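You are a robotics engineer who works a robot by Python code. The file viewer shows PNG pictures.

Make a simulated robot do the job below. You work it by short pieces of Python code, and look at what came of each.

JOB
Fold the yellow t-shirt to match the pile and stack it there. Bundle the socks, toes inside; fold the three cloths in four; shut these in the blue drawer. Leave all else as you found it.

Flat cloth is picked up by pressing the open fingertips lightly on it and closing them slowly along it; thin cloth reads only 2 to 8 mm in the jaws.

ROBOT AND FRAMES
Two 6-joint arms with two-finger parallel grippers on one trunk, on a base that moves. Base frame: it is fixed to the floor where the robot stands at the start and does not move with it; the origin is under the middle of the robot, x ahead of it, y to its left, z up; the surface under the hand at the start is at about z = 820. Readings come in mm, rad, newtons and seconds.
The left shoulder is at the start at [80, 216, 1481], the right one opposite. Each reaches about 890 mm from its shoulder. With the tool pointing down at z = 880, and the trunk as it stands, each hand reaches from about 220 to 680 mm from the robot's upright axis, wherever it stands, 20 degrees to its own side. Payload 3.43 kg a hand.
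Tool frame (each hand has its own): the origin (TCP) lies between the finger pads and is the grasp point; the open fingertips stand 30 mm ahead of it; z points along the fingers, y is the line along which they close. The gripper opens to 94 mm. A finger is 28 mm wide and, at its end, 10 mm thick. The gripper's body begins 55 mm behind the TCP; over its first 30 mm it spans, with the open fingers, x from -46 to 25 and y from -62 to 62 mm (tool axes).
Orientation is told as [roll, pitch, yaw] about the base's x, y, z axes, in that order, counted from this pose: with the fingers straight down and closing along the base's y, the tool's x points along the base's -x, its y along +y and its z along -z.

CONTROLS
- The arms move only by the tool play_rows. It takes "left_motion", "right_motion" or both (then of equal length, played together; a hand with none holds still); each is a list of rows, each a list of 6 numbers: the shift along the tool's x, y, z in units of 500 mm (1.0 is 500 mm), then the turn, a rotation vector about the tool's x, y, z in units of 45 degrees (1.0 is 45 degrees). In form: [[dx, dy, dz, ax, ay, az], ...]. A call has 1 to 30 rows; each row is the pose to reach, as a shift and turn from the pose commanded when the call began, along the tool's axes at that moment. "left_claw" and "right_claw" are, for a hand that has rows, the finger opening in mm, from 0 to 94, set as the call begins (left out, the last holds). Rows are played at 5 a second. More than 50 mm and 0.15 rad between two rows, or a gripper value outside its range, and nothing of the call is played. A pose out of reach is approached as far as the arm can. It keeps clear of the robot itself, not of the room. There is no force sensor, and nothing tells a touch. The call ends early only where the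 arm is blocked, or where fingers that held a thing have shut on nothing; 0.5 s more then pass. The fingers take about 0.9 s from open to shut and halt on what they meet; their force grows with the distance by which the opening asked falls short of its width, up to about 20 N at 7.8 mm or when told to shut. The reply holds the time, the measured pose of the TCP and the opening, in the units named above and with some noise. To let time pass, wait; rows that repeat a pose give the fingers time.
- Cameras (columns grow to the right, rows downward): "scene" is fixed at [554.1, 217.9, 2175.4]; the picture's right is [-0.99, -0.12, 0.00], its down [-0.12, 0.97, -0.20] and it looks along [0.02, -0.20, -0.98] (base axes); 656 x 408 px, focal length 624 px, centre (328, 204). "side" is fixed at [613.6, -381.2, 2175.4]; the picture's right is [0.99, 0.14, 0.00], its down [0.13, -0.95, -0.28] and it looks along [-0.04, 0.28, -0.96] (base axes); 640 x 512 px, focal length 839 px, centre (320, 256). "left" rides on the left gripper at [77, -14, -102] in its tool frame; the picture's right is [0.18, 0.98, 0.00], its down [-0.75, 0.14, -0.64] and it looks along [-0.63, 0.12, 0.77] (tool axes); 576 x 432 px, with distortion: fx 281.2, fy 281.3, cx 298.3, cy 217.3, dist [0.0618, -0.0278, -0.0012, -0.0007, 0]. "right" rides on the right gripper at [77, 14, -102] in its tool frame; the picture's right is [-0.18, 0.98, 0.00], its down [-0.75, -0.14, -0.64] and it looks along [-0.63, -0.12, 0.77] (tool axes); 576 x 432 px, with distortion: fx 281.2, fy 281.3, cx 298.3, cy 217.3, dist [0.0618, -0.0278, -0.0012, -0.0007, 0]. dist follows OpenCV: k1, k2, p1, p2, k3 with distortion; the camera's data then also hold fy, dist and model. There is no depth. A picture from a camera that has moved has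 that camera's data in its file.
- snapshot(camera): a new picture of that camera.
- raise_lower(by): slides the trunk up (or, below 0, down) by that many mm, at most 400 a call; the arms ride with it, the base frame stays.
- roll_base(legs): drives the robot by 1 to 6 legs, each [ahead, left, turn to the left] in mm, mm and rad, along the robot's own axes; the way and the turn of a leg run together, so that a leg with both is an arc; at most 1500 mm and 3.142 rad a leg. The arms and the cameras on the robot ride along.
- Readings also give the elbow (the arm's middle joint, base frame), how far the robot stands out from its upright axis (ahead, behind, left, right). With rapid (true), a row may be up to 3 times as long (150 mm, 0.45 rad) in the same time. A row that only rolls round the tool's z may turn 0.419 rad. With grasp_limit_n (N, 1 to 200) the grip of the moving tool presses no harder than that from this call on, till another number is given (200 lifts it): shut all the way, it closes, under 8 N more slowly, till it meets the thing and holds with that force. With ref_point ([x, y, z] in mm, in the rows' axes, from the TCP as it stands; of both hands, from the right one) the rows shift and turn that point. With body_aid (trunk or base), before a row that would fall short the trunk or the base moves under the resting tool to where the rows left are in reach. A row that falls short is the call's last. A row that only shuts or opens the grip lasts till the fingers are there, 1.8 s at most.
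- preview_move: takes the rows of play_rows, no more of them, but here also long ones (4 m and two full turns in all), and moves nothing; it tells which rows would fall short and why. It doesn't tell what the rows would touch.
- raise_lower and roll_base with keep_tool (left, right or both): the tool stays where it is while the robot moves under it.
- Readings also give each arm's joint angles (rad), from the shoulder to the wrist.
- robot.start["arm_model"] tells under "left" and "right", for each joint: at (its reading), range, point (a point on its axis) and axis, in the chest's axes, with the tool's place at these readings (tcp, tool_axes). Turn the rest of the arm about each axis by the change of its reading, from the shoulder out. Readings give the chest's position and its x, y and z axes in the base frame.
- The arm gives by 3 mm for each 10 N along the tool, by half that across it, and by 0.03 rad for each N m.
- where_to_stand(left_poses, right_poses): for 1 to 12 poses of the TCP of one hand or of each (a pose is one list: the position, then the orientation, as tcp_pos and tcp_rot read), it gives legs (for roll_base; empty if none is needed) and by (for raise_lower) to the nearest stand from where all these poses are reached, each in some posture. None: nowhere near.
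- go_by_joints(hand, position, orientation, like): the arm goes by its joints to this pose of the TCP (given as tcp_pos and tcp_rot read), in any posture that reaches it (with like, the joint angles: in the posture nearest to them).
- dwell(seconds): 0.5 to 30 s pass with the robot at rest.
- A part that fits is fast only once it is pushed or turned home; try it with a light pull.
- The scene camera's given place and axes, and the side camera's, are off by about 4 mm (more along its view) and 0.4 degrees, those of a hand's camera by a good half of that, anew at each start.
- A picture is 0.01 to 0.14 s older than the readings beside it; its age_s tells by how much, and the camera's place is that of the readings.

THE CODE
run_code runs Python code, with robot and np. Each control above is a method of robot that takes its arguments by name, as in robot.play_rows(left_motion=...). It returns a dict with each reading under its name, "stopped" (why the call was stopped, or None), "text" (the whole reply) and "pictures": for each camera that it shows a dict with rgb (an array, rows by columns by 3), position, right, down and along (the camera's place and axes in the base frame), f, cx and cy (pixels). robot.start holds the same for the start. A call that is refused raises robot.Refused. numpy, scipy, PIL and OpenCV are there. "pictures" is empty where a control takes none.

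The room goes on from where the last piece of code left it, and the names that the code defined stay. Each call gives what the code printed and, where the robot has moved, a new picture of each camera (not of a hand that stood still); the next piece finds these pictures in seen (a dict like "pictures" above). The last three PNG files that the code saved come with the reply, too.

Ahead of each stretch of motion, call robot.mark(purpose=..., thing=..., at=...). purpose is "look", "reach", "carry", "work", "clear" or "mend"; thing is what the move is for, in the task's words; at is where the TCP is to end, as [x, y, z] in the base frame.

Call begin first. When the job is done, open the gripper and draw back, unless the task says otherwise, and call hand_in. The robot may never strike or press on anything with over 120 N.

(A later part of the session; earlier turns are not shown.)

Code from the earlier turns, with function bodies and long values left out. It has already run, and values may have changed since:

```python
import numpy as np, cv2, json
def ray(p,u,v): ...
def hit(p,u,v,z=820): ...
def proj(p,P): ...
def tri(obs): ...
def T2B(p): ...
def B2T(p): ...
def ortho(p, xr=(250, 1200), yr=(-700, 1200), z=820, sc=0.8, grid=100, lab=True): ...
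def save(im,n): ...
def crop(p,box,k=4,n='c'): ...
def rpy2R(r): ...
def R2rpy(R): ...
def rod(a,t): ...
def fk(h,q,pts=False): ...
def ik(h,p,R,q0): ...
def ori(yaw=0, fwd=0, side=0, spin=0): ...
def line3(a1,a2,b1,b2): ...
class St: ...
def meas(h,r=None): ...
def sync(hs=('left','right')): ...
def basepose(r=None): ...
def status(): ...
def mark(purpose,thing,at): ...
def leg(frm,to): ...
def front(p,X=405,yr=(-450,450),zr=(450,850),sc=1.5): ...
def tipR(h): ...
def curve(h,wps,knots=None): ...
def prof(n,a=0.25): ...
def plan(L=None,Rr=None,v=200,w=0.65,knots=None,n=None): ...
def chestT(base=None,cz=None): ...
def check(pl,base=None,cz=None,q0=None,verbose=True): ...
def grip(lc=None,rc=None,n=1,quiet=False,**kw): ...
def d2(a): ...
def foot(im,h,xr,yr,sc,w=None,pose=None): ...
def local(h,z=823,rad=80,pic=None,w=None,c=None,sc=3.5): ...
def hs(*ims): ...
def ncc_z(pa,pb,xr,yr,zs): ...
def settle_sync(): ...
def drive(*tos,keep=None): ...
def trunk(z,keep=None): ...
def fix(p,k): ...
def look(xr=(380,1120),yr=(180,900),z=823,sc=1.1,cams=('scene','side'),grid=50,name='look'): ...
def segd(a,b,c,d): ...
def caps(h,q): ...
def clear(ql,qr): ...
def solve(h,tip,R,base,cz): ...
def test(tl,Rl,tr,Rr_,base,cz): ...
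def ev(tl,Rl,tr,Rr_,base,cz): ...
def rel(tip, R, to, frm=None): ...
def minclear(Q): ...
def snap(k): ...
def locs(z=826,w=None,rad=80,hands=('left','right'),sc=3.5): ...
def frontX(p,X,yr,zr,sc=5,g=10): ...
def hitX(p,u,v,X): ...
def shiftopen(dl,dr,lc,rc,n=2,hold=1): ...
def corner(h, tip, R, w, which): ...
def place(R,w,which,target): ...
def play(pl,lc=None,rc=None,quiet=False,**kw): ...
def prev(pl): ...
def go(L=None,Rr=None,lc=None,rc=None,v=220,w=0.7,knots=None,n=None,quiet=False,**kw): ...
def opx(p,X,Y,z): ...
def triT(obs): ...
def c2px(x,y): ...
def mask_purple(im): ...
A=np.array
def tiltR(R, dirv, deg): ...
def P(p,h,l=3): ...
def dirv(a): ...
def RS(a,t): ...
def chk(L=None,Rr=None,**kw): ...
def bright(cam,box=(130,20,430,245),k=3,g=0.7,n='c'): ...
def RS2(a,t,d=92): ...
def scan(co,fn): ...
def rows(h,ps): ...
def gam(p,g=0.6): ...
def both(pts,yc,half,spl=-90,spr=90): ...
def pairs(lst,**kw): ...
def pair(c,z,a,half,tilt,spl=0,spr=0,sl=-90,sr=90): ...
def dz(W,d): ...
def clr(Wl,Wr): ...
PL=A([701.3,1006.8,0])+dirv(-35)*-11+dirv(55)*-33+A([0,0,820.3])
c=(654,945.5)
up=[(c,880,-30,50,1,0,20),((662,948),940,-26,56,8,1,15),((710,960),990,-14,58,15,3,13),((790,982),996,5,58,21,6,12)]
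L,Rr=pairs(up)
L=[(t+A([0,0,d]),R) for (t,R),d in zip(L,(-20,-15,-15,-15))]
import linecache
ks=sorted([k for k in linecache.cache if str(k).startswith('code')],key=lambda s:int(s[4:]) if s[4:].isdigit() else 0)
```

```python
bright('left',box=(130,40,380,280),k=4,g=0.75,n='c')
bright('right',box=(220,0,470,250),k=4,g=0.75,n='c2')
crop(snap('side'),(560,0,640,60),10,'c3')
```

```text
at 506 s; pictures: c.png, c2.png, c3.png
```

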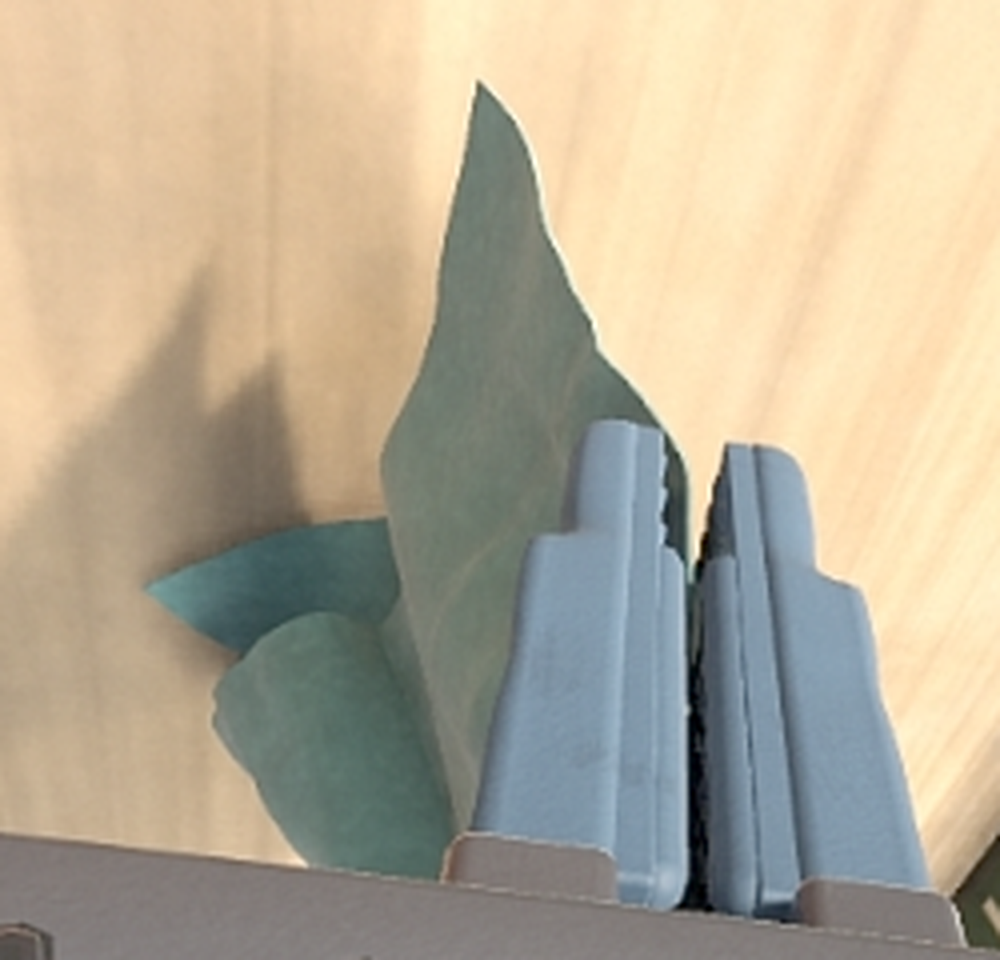

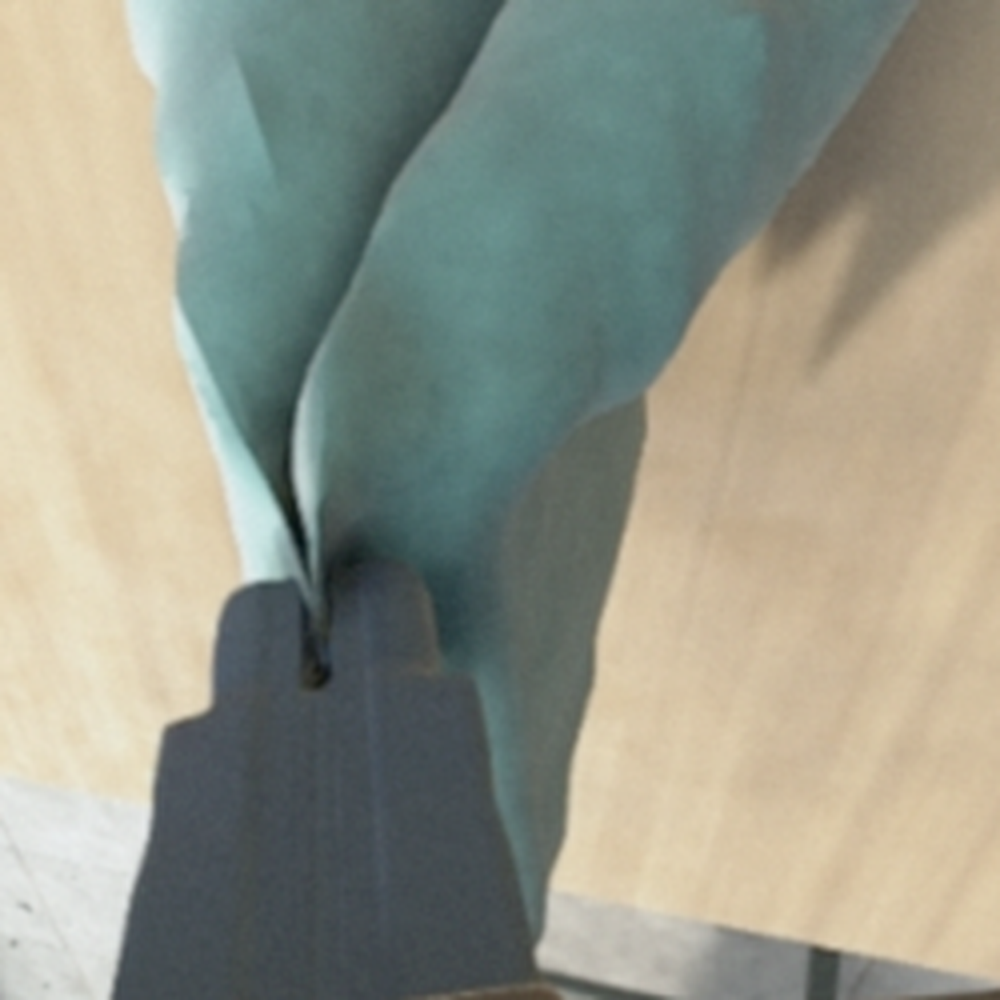

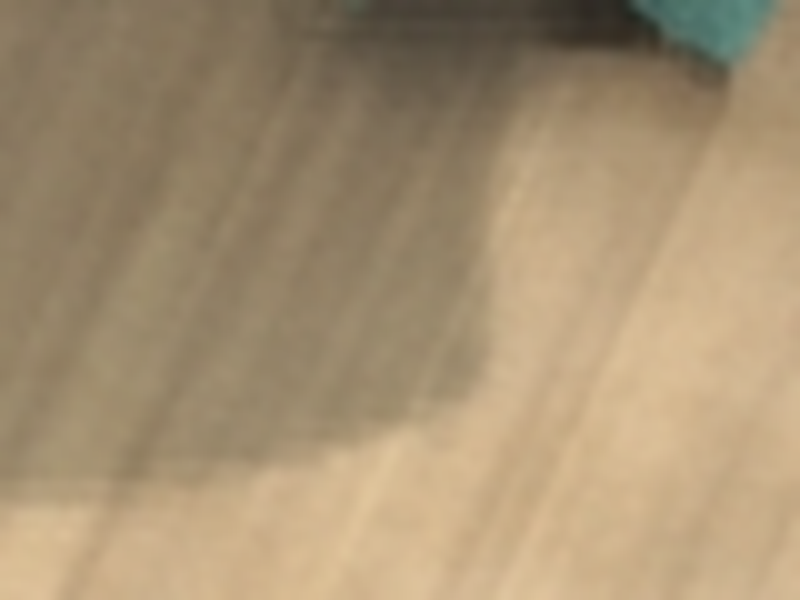

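```python
pL=snap('left'); pS=fix(snap('side'),'side'); pR=snap('right')
for z in (822,840,870):
    print(z,'C3',B2T(hit(pL,166.5,187,z)),'lobeA',B2T(hit(pL,184,215,z)),'C1',B2T(hit(pL,250,60,z)),'side',B2T(hit(pS,633,6.5,z)))
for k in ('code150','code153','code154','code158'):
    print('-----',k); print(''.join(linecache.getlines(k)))
save(ortho(pL,(600,950),(780,1150),822,2,20),'o')
```

```text
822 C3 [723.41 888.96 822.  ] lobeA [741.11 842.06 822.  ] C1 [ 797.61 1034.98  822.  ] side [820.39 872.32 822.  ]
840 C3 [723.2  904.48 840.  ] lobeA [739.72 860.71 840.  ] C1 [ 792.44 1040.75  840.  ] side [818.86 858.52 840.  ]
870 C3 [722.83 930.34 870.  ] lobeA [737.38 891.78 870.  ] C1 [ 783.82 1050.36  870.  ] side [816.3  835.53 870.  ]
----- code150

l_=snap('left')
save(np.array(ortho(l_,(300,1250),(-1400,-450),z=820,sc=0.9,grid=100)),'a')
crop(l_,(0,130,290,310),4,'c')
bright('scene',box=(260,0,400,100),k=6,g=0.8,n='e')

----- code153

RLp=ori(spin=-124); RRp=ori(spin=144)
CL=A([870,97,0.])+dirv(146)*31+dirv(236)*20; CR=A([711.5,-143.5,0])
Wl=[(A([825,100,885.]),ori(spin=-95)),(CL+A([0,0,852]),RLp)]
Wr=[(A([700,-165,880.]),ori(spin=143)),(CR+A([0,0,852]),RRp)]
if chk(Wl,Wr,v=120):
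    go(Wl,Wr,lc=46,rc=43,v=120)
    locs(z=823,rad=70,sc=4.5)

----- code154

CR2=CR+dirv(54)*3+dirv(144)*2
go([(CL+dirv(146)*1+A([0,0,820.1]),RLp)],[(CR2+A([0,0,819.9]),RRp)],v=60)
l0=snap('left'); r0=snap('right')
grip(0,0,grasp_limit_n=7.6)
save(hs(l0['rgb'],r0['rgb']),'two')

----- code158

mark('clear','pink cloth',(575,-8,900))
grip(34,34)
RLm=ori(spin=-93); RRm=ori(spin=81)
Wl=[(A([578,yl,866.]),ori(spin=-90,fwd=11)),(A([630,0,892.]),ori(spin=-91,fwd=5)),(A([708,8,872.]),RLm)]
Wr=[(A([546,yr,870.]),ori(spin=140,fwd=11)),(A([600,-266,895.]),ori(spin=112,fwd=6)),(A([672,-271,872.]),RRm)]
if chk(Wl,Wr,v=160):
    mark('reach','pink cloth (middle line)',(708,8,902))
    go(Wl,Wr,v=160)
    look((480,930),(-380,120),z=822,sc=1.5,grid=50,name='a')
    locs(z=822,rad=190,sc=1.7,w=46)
at 506 s; pictures: o.png
```

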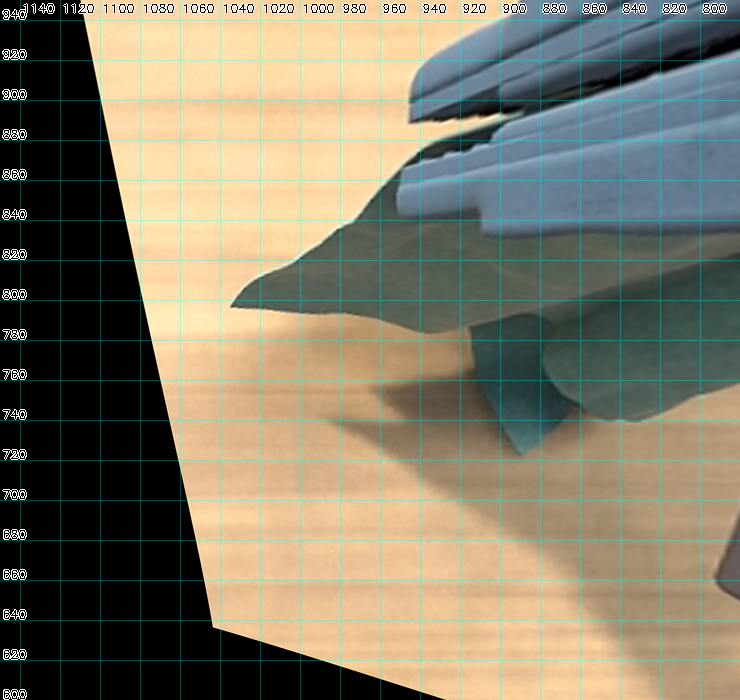

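```python
tr,Rr0=tipR('right'); tl,Rl0=tipR('left')
Wr=[(tr+A([-14,-12,36]),Rr0),(A([700,740,1030.]),ori(spin=92,fwd=24)),(A([620,640,990.]),ori(spin=90,fwd=18))]
Wl=[(tl+A([0,-3,8]),Rl0),(A([772,930,1085.]),ori(spin=-88,fwd=22,side=-12)),(A([770,850,1165.]),ori(spin=-90,fwd=25,side=-22))]
assert chk(Wl,Wr,v=160) and prev(plan(Wl,Wr,v=160))
mark('mend','turquoise cloth (inner layer slumped)',Wl[-1][0])
grip(None,36,quiet=True)
go(Wl,Wr,v=160)
save(hs(snap('left')['rgb'],snap('right')['rgb']),'h')
```

```text
left n 16 maxerr 11.3 bad [9, 10, 11, 12, 13, 14, 15] 
   qmin [-0.22  0.22  0.    1.9   0.11 -2.01 -1.56] qmax [ 0.1   0.43  0.    2.17  0.28 -1.76 -1.07] maxstep 0.04
right n 16 maxerr 0.0 bad [] 
   qmin [-0.59 -0.15  0.    1.53 -0.19 -1.95 -1.39] qmax [-0.22  0.5   0.    2.37  0.01 -1.61 -1.1 ] maxstep 0.08
False (3, (np.float64(54.717135216704236), 'body', 'body'))
Traceback (most recent call last):
  File "code228", line 4, in <module>
    assert chk(Wl,Wr,v=160) and prev(plan(Wl,Wr,v=160))
           ^^^^^^^^^^^^^^^^^^^^^^^^^^^^^^^^^^^^^^^^^^^^
AssertionError
at 506 s; pictures: none, as the robot has not moved
```

```python
Wl=[(tl+A([0,-3,8]),Rl0),(A([782,935,1085.]),ori(spin=-88,fwd=28,side=-12)),(A([785,855,1165.]),ori(spin=-90,fwd=35,side=-22))]
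assert chk(Wl,Wr,v=160) and prev(plan(Wl,Wr,v=160))
mark('mend','turquoise cloth (inner layer slumped)',Wl[-1][0])
grip(None,36,quiet=True)
go(Wl,Wr,v=160)
save(hs(snap('left')['rgb'],snap('right')['rgb']),'h')
```

```text
left n 16 maxerr 0.0 bad [] 
   qmin [-0.24  0.22  0.    1.9   0.11 -1.9  -1.56] qmax [ 0.1   0.38  0.    2.21  0.17 -1.76 -1.09] maxstep 0.04
right n 16 maxerr 0.0 bad [] 
   qmin [-0.59 -0.15  0.    1.53 -0.19 -1.95 -1.39] qmax [-0.22  0.5   0.    2.37  0.01 -1.61 -1.1 ] maxstep 0.08
True (3, (np.float64(55.511089294235134), 'body', 'body'))
t 511.3 stopped None base [215.4 799.2  -0.1] chest z 1414.5
  left tip [ 784.76  854.84 1164.72] err [-0.24 -0.16 -0.29] roterr [-0.   -0.01 -0.02] w 6.4 q [-0.24  0.38  0.    2.21  0.17 -1.89 -1.09]
  right tip [619.7  639.32 989.79] err [-0.35 -0.63 -0.23] roterr [-0.11 -0.11  0.  ] w 36.0 q [-0.22 -0.14  0.    2.37 -0.07 -1.91 -1.39]
at 512 s; pictures: scene, right, left, side, h.png
```

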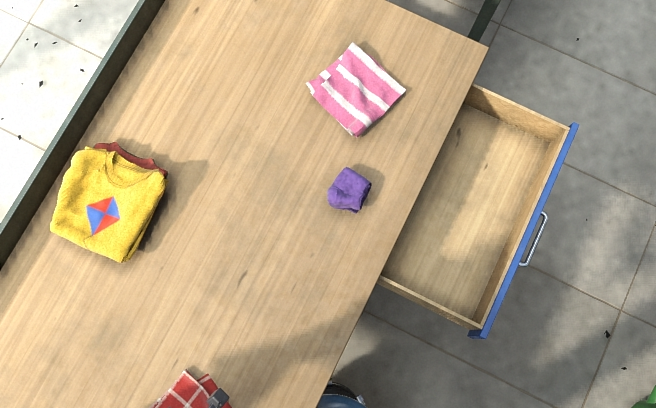

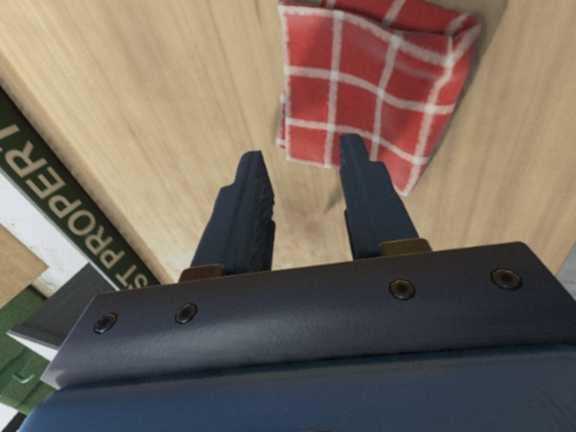

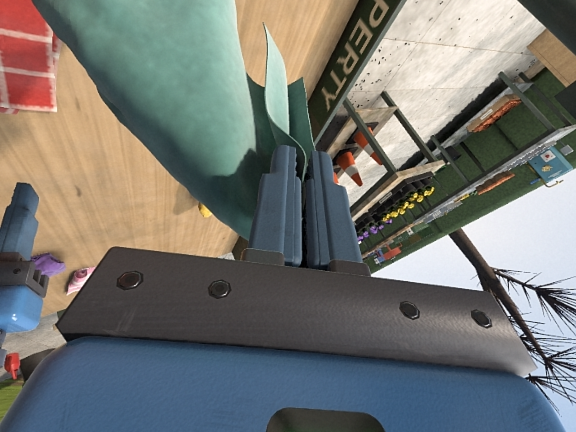

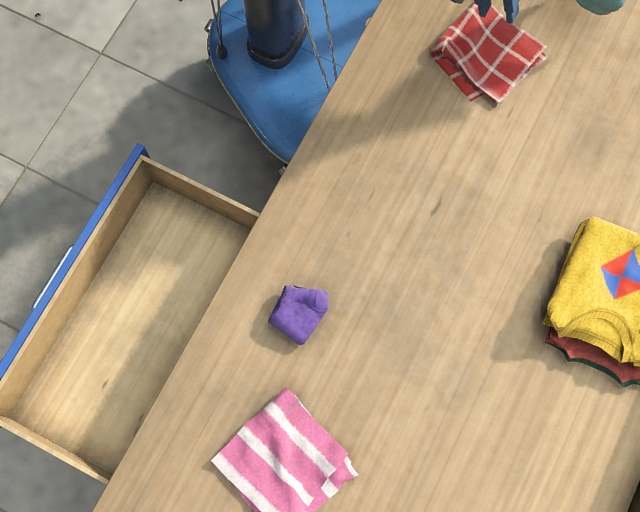

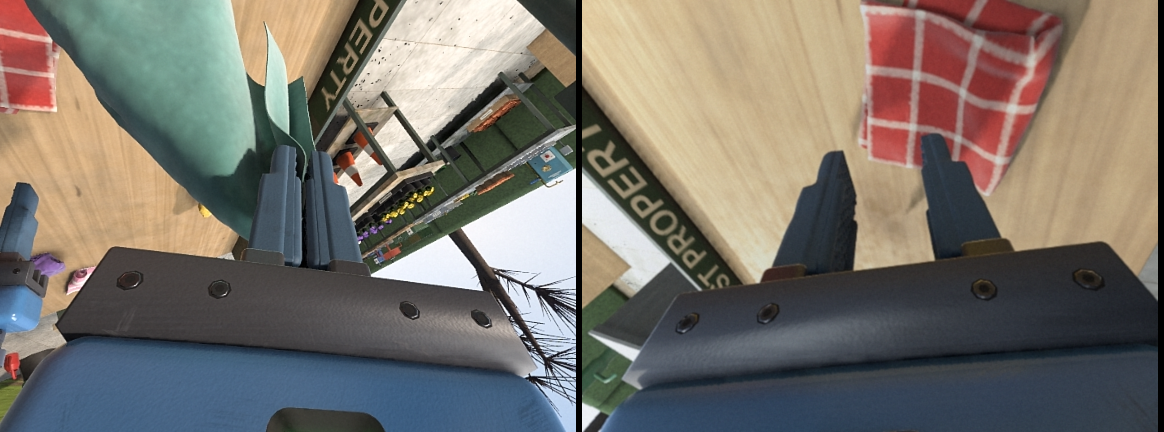

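```python
Wl=[(A([783,880,1130.]),ori(spin=-90,fwd=30,side=-21)),(A([775,1005,1005.]),ori(spin=-90,fwd=15,side=-18)),(A([765,1125,900.]),ori(spin=-90,fwd=4,side=-15)),(A([760,1165,850.]),ori(spin=-90,side=-10))]
Wr=[(A([622,650,990.]),ori(spin=90,fwd=18)),(A([640,720,985.]),ori(spin=90,fwd=16)),(A([665,810,975.]),ori(spin=90,fwd=13)),(A([680,850,965.]),ori(spin=90,fwd=12))]
assert chk(Wl,Wr,v=150)
mark('mend','turquoise cloth (draw it out)',Wl[-1][0])
go(Wl,Wr,v=150)
pL=snap('left'); pR=snap('right')
save(hs(pL['rgb'],pR['rgb']),'h')
save(hs(ortho(pL,(540,980),(740,1220),824,1.3,20),ortho(pR,(540,980),(740,1220),824,1.3,20)),'o')
```

```text
left n 18 maxerr 0.0 bad [] 
   qmin [-0.23  0.28  0.    1.2   0.16 -1.91 -1.95] qmax [ 0.39  0.43  0.    2.21  0.36 -1.69 -1.1 ] maxstep 0.10
right n 18 maxerr 0.0 bad [] 
   qmin [-0.67 -0.14  0.    1.8  -0.14 -1.96 -1.37] qmax [-0.23  0.27  0.    2.36 -0.08 -1.9  -0.96] maxstep 0.05
True (3, (np.float64(175.05590350136936), 'body', 'body'))
t 517.1 stopped None base [215.4 799.2  -0.1] chest z 1414.5
  left tip [ 760.46 1164.92  849.96] err [ 0.37 -0.03 -0.04] roterr [-0.08 -0.23 -0.27] w 6.4 q [ 0.39  0.43  0.    1.2   0.17 -1.69 -1.95]
  right tip [680.48 849.41 964.75] err [ 0.5  -0.61 -0.24] roterr [ 0.11  0.02 -0.28] w 36.0 q [-0.67  0.27  0.    1.8  -0.13 -1.9  -0.96]
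at 517 s; pictures: scene, right, left, side, h.png, o.png
```

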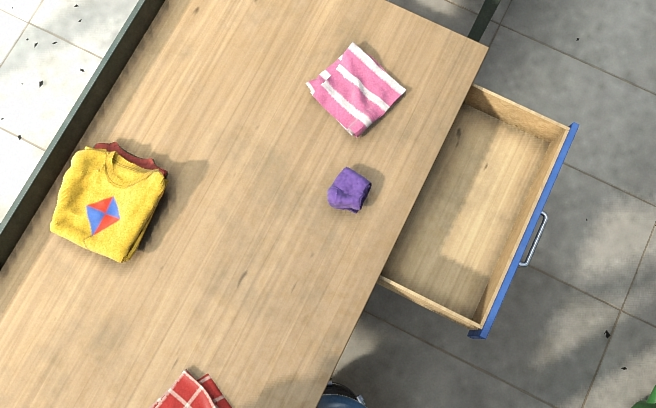

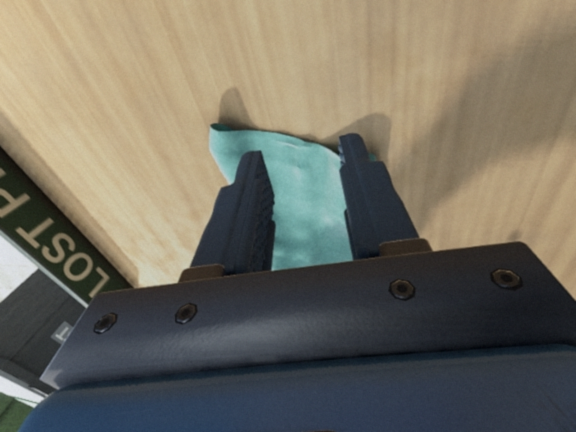

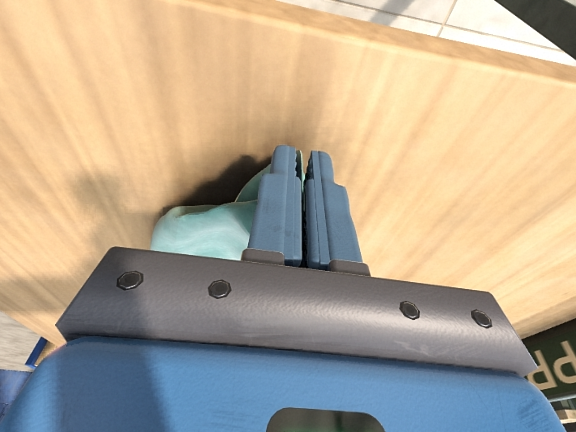

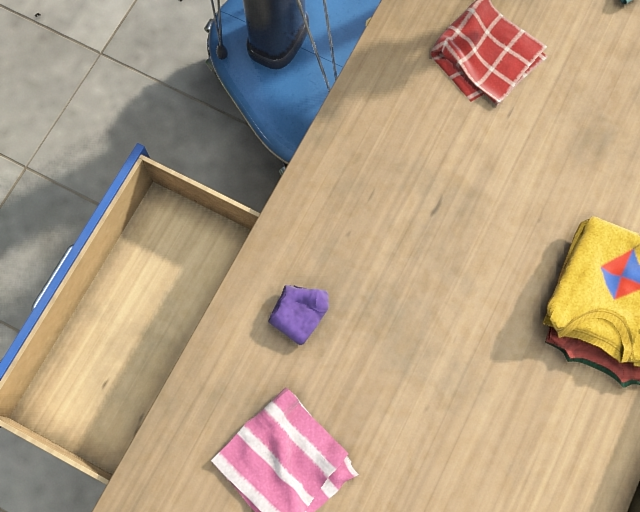

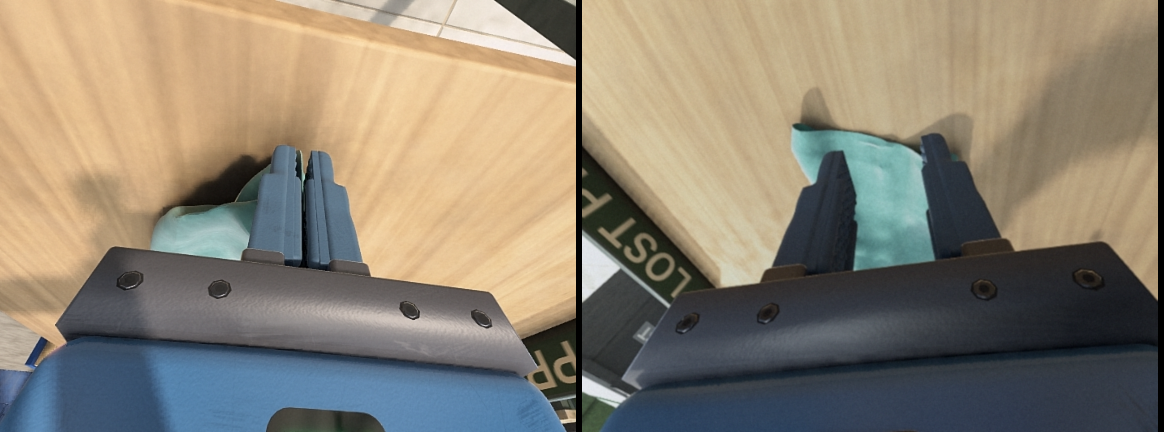

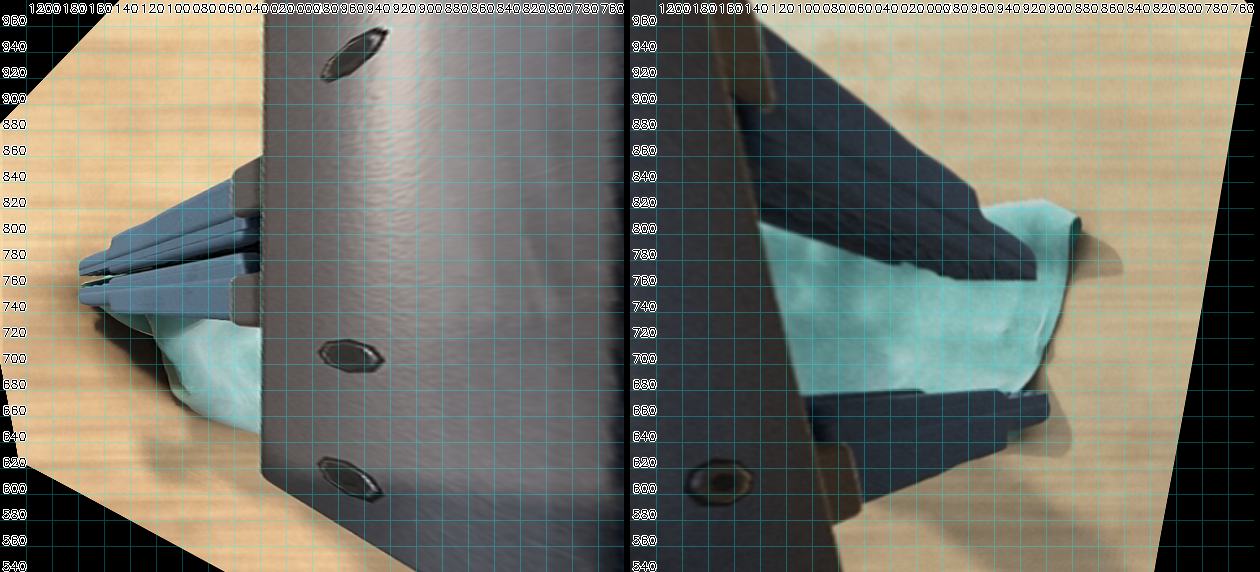

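```python
bright('right',box=(190,70,410,280),k=5,g=1.2,n='c')
bright('left',box=(130,120,350,270),k=5,g=0.9,n='c2')
crop(snap('side'),(600,0,640,30),16,'c3')
```

```text
at 517 s; pictures: c.png, c2.png, c3.png
```

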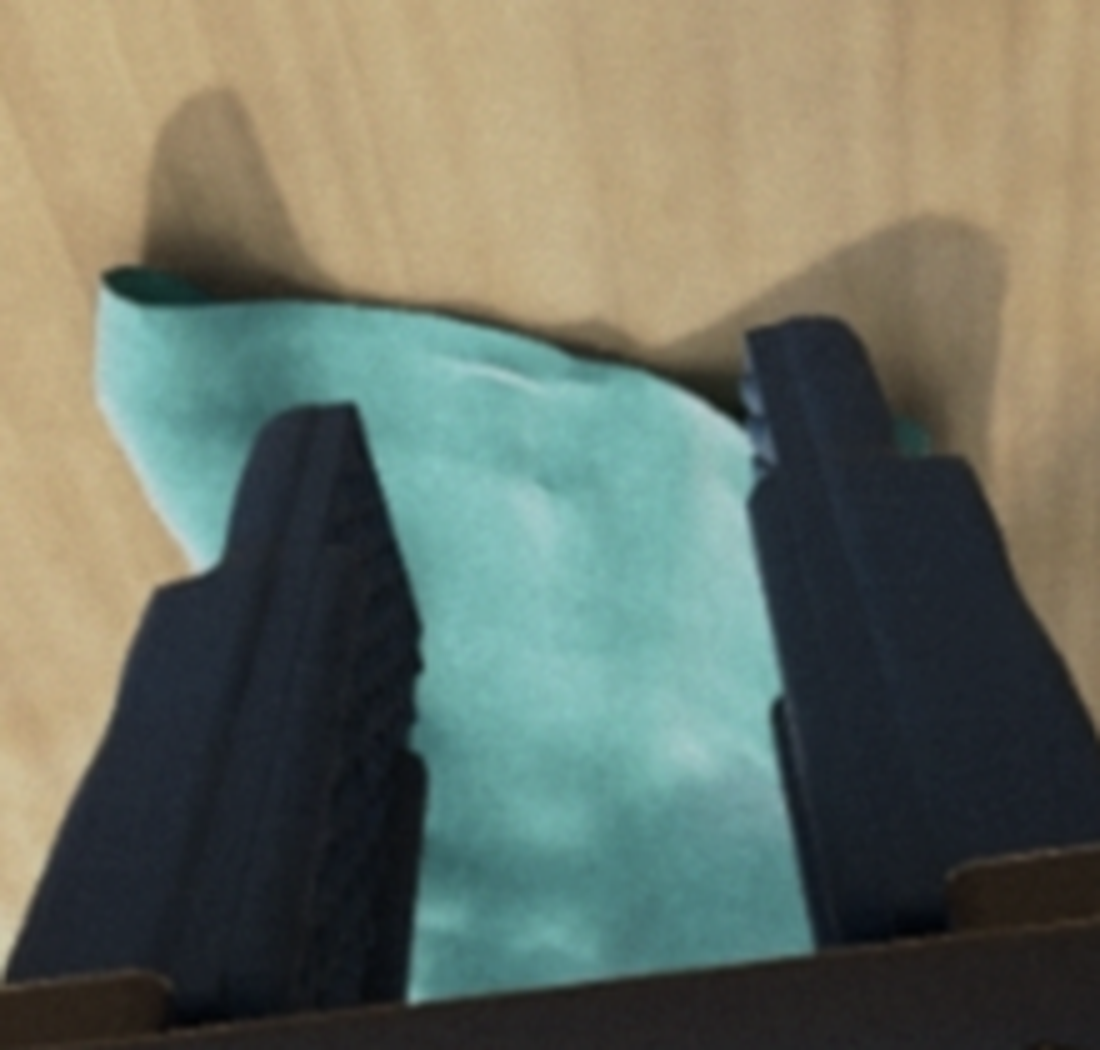

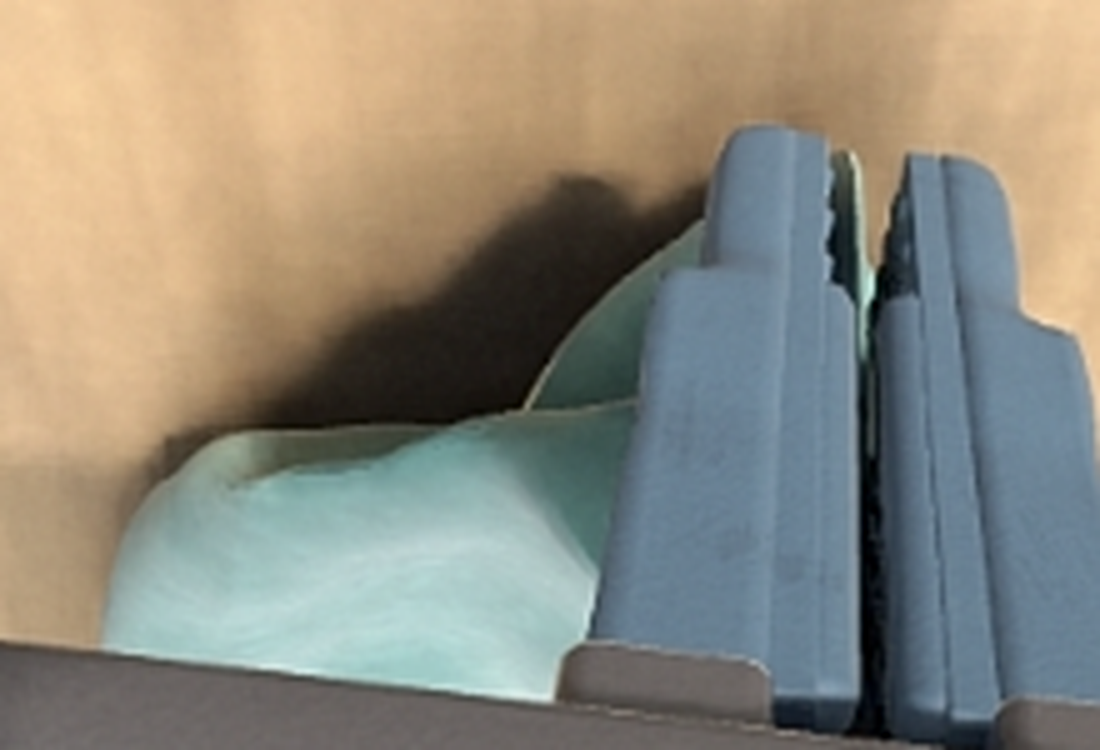

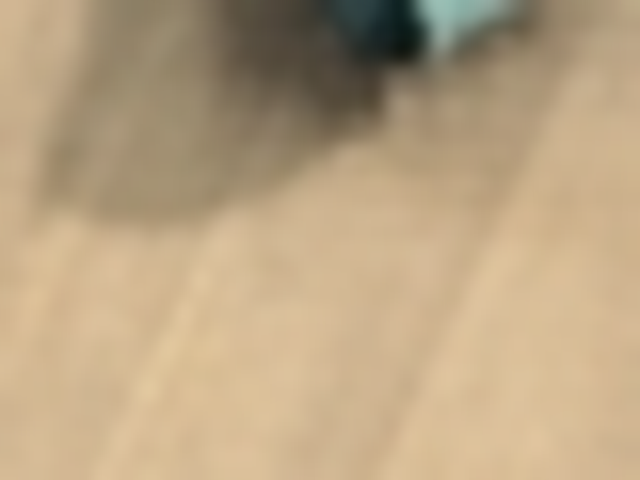

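```python
Wr=[(A([700,835,915.]),ori(spin=90,fwd=6,side=14)),(A([715,845,862.]),ori(spin=90,fwd=0,side=26))]
assert chk(None,Wr,v=130)
mark('mend','turquoise cloth (take its rear edge)',Wr[-1][0])
go(None,Wr,rc=70,v=130)
bright('right',box=(100,60,500,280),k=3,g=0.8,n='c')
pR2=snap('right')
save(ortho(pR2,(580,880),(800,1200),824,2.5,20),'o')
```

```text
left n 6 maxerr 0.0 bad [] 
   qmin [ 0.39  0.43  0.    1.2   0.16 -1.69 -1.95] qmax [ 0.39  0.43  0.    1.2   0.16 -1.69 -1.95] maxstep 0.00
right n 6 maxerr 0.0 bad [] 
   qmin [-0.63  0.22  0.    1.42 -0.07 -1.87 -1.2 ] qmax [-0.36  0.26  0.    1.79  0.42 -1.52 -0.97] maxstep 0.12
True (0, (np.float64(188.86634142255429), 'up', 'body'))
t 518.9 stopped None base [215.4 799.2  -0.1] chest z 1414.5
  left tip [ 760.59 1164.86  849.96] err [ 0.5  -0.09 -0.04] roterr [-0.08 -0.23 -0.27] w 6.4 q [ 0.39  0.43  0.    1.2   0.17 -1.69 -1.95]
  right tip [715.14 844.52 861.67] err [ 0.23 -0.53 -0.36] roterr [0.13 0.15 0.08] w 70.0 q [-0.36  0.27  0.    1.42  0.43 -1.52 -1.2 ]
at 519 s; pictures: scene, right, side, c.png, o.png
```

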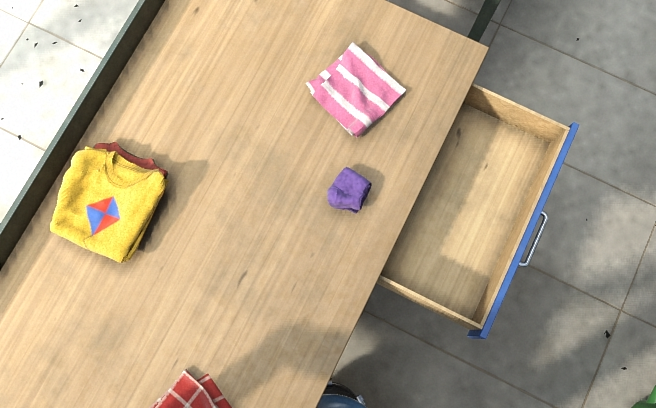

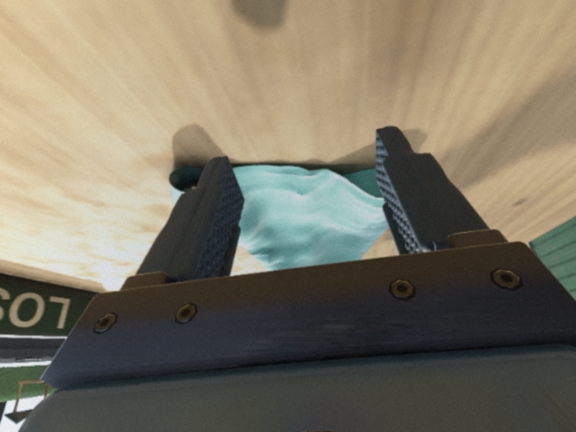

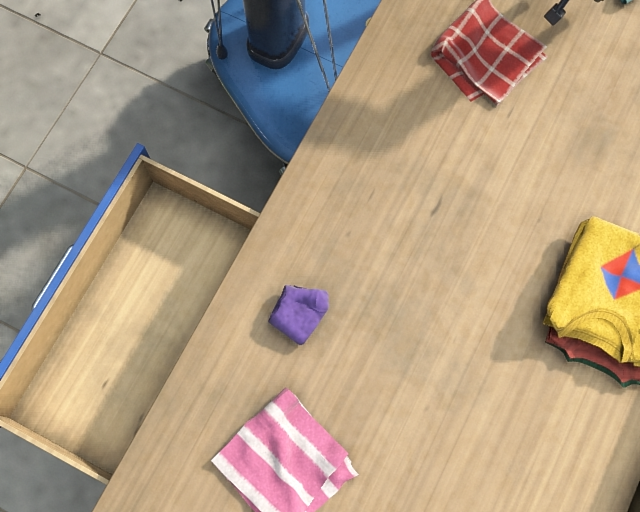

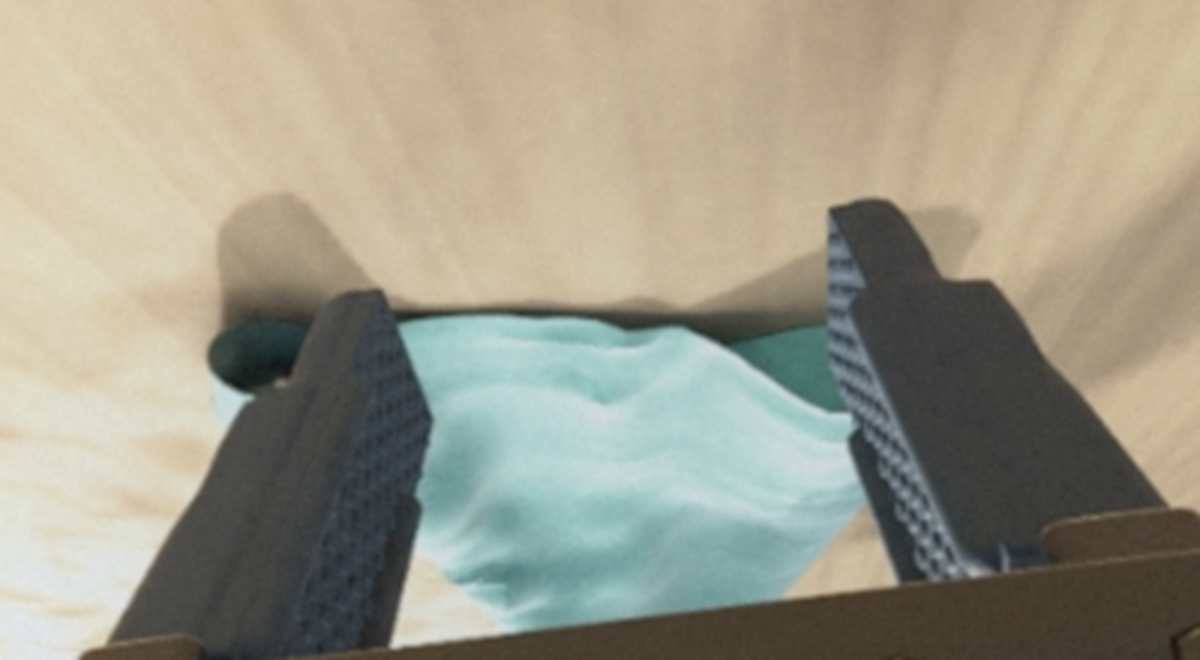

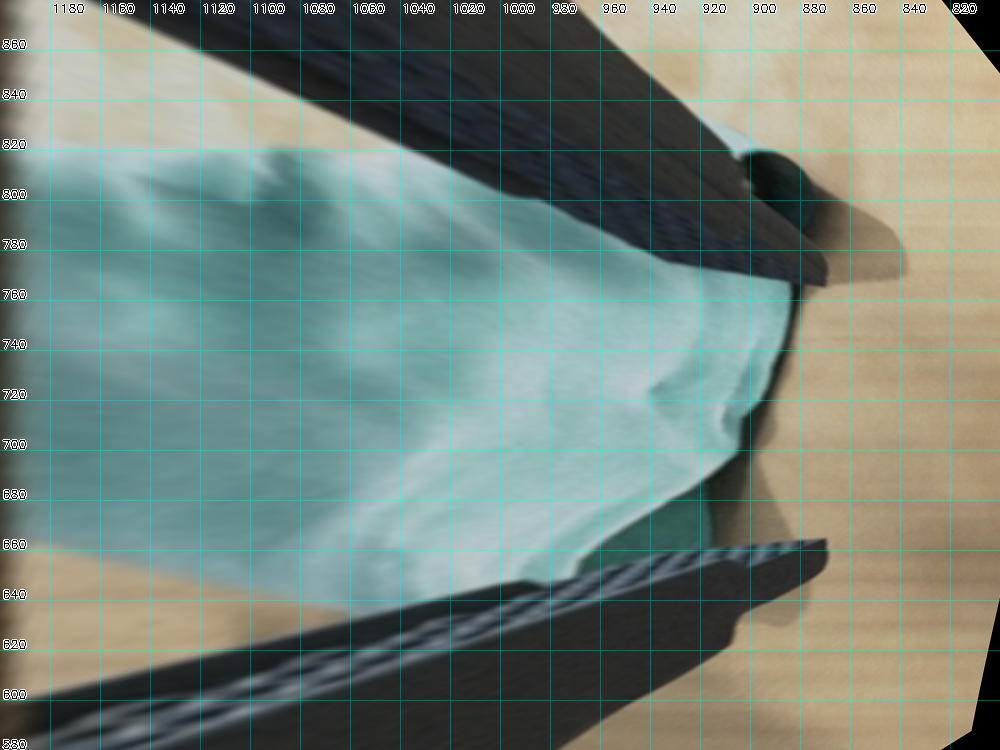

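```python
def enh(im,lo=2,hi=98):
    a=np.array(im).astype(float); m=(a[...,1]>a[...,0]+18)&(a[...,1]>90)
    g=a.mean(2); l,h=np.percentile(g[m],[lo,hi]); e=np.clip((g-l)/(h-l),0,1)*255
    o=a.copy(); o[m]=e[m][:,None]; return o.astype(np.uint8)
def avg(cam,n=6):
    ps=[snap(cam) for _ in range(n)]; q=dict(ps[0]); q['rgb']=np.mean([p['rgb'] for p in ps],0).astype(np.uint8); return q
save(enh(ortho(pR,(620,850),(850,1150),832,3.5,50)),'o1')
qa=avg('right'); save(enh(ortho(qa,(620,850),(850,1150),832,3.5,50)),'o2')
```

```text
at 519 s; pictures: o1.png, o2.png
```

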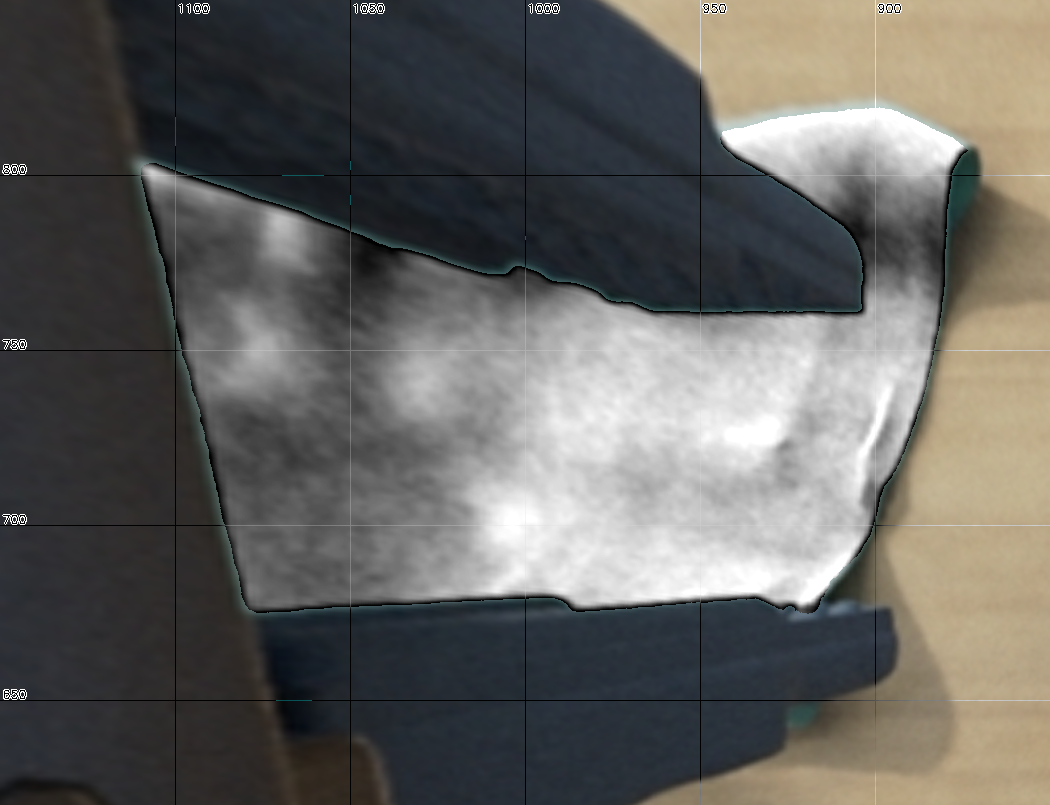

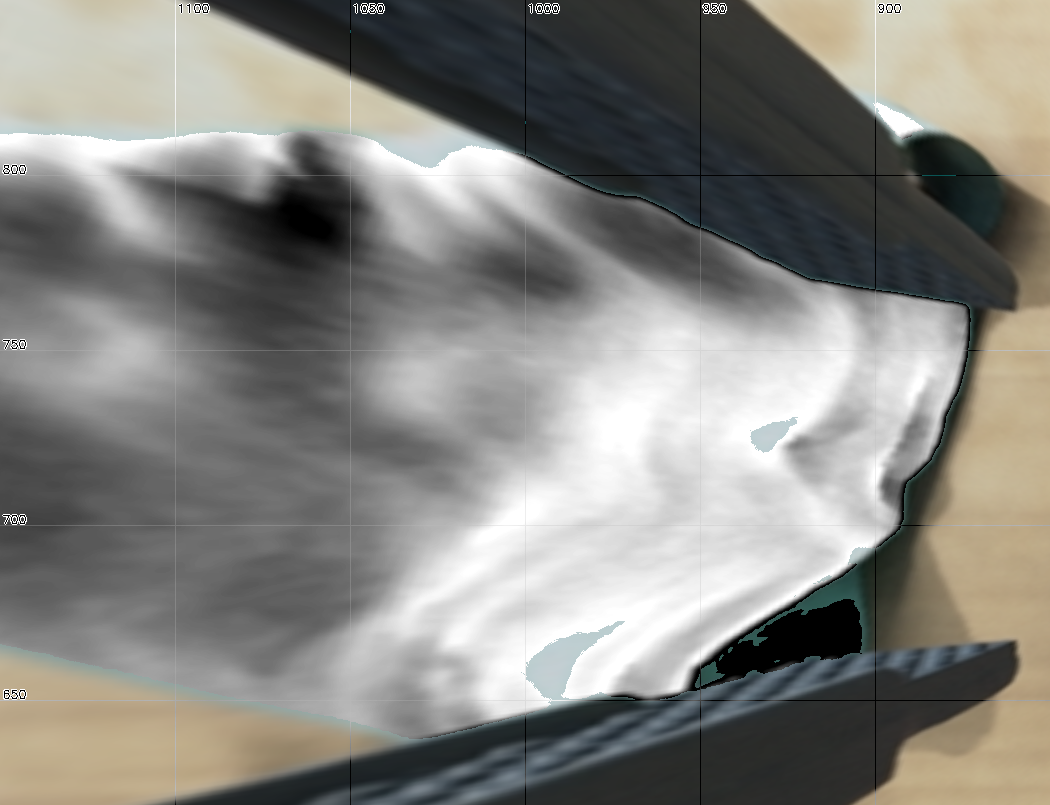

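```python
Rr2=tiltR(ori(spin=-15+90),dirv(75),-9)
PR=A([721.5,915.5,822.4])
Wr=[(A([719,895,862.]),tiltR(ori(spin=80),dirv(80),-15)),(PR+A([0,-2,22]),Rr2),(PR,Rr2)]
assert chk(None,Wr,v=70)
mark('mend','turquoise cloth (take its rear edge)',PR)
go(None,Wr,rc=46,v=70)
bright('right',box=(160,70,440,270),k=4,g=0.9,n='c0')
grip(None,0,grasp_limit_n=7.6)
bright('right',box=(160,70,440,270),k=4,g=0.9,n='c')
```

```text
left n 9 maxerr 0.0 bad [] 
   qmin [ 0.39  0.43  0.    1.2   0.16 -1.69 -1.95] qmax [ 0.39  0.43  0.    1.2   0.16 -1.69 -1.95] maxstep 0.00
right n 9 maxerr 0.0 bad [] 
   qmin [-0.62  0.27  0.    1.05  0.1  -1.51 -1.16] qmax [-0.38  0.47  0.    1.42  0.4  -1.4  -0.7 ] maxstep 0.09
True (7, (np.float64(182.86807895472157), 'body', 'body'))
t 521.2 stopped None base [215.4 799.2  -0.1] chest z 1414.6
  left tip [ 760.37 1164.89  850.06] err [ 0.28 -0.07  0.06] roterr [-0.08 -0.23 -0.27] w 6.4 q [ 0.39  0.43  0.    1.2   0.17 -1.69 -1.95]
  right tip [722.26 915.39 823.47] err [ 0.67 -0.09  1.07] roterr [-0.05 -0.16 -0.04] w 46.0 q [-0.61  0.47  0.    1.05  0.1  -1.4  -0.7 ]
t 524.1 stopped None base [215.4 799.2  -0.1] chest z 1414.5
  left tip [ 760.28 1164.86  850.16] err [ 0.18 -0.1   0.16] roterr [-0.08 -0.23 -0.27] w 6.4 q [ 0.39  0.43  0.    1.2   0.17 -1.69 -1.95]
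  right tip [721.81 915.15 823.36] err [ 0.2  -0.25  0.97] roterr [-0.17 -0.19 -0.16] w 2.4 q [-0.62  0.47  0.    1.05  0.1  -1.4  -0.7 ]
at 524 s; pictures: scene, right, side, c0.png, c.png
```

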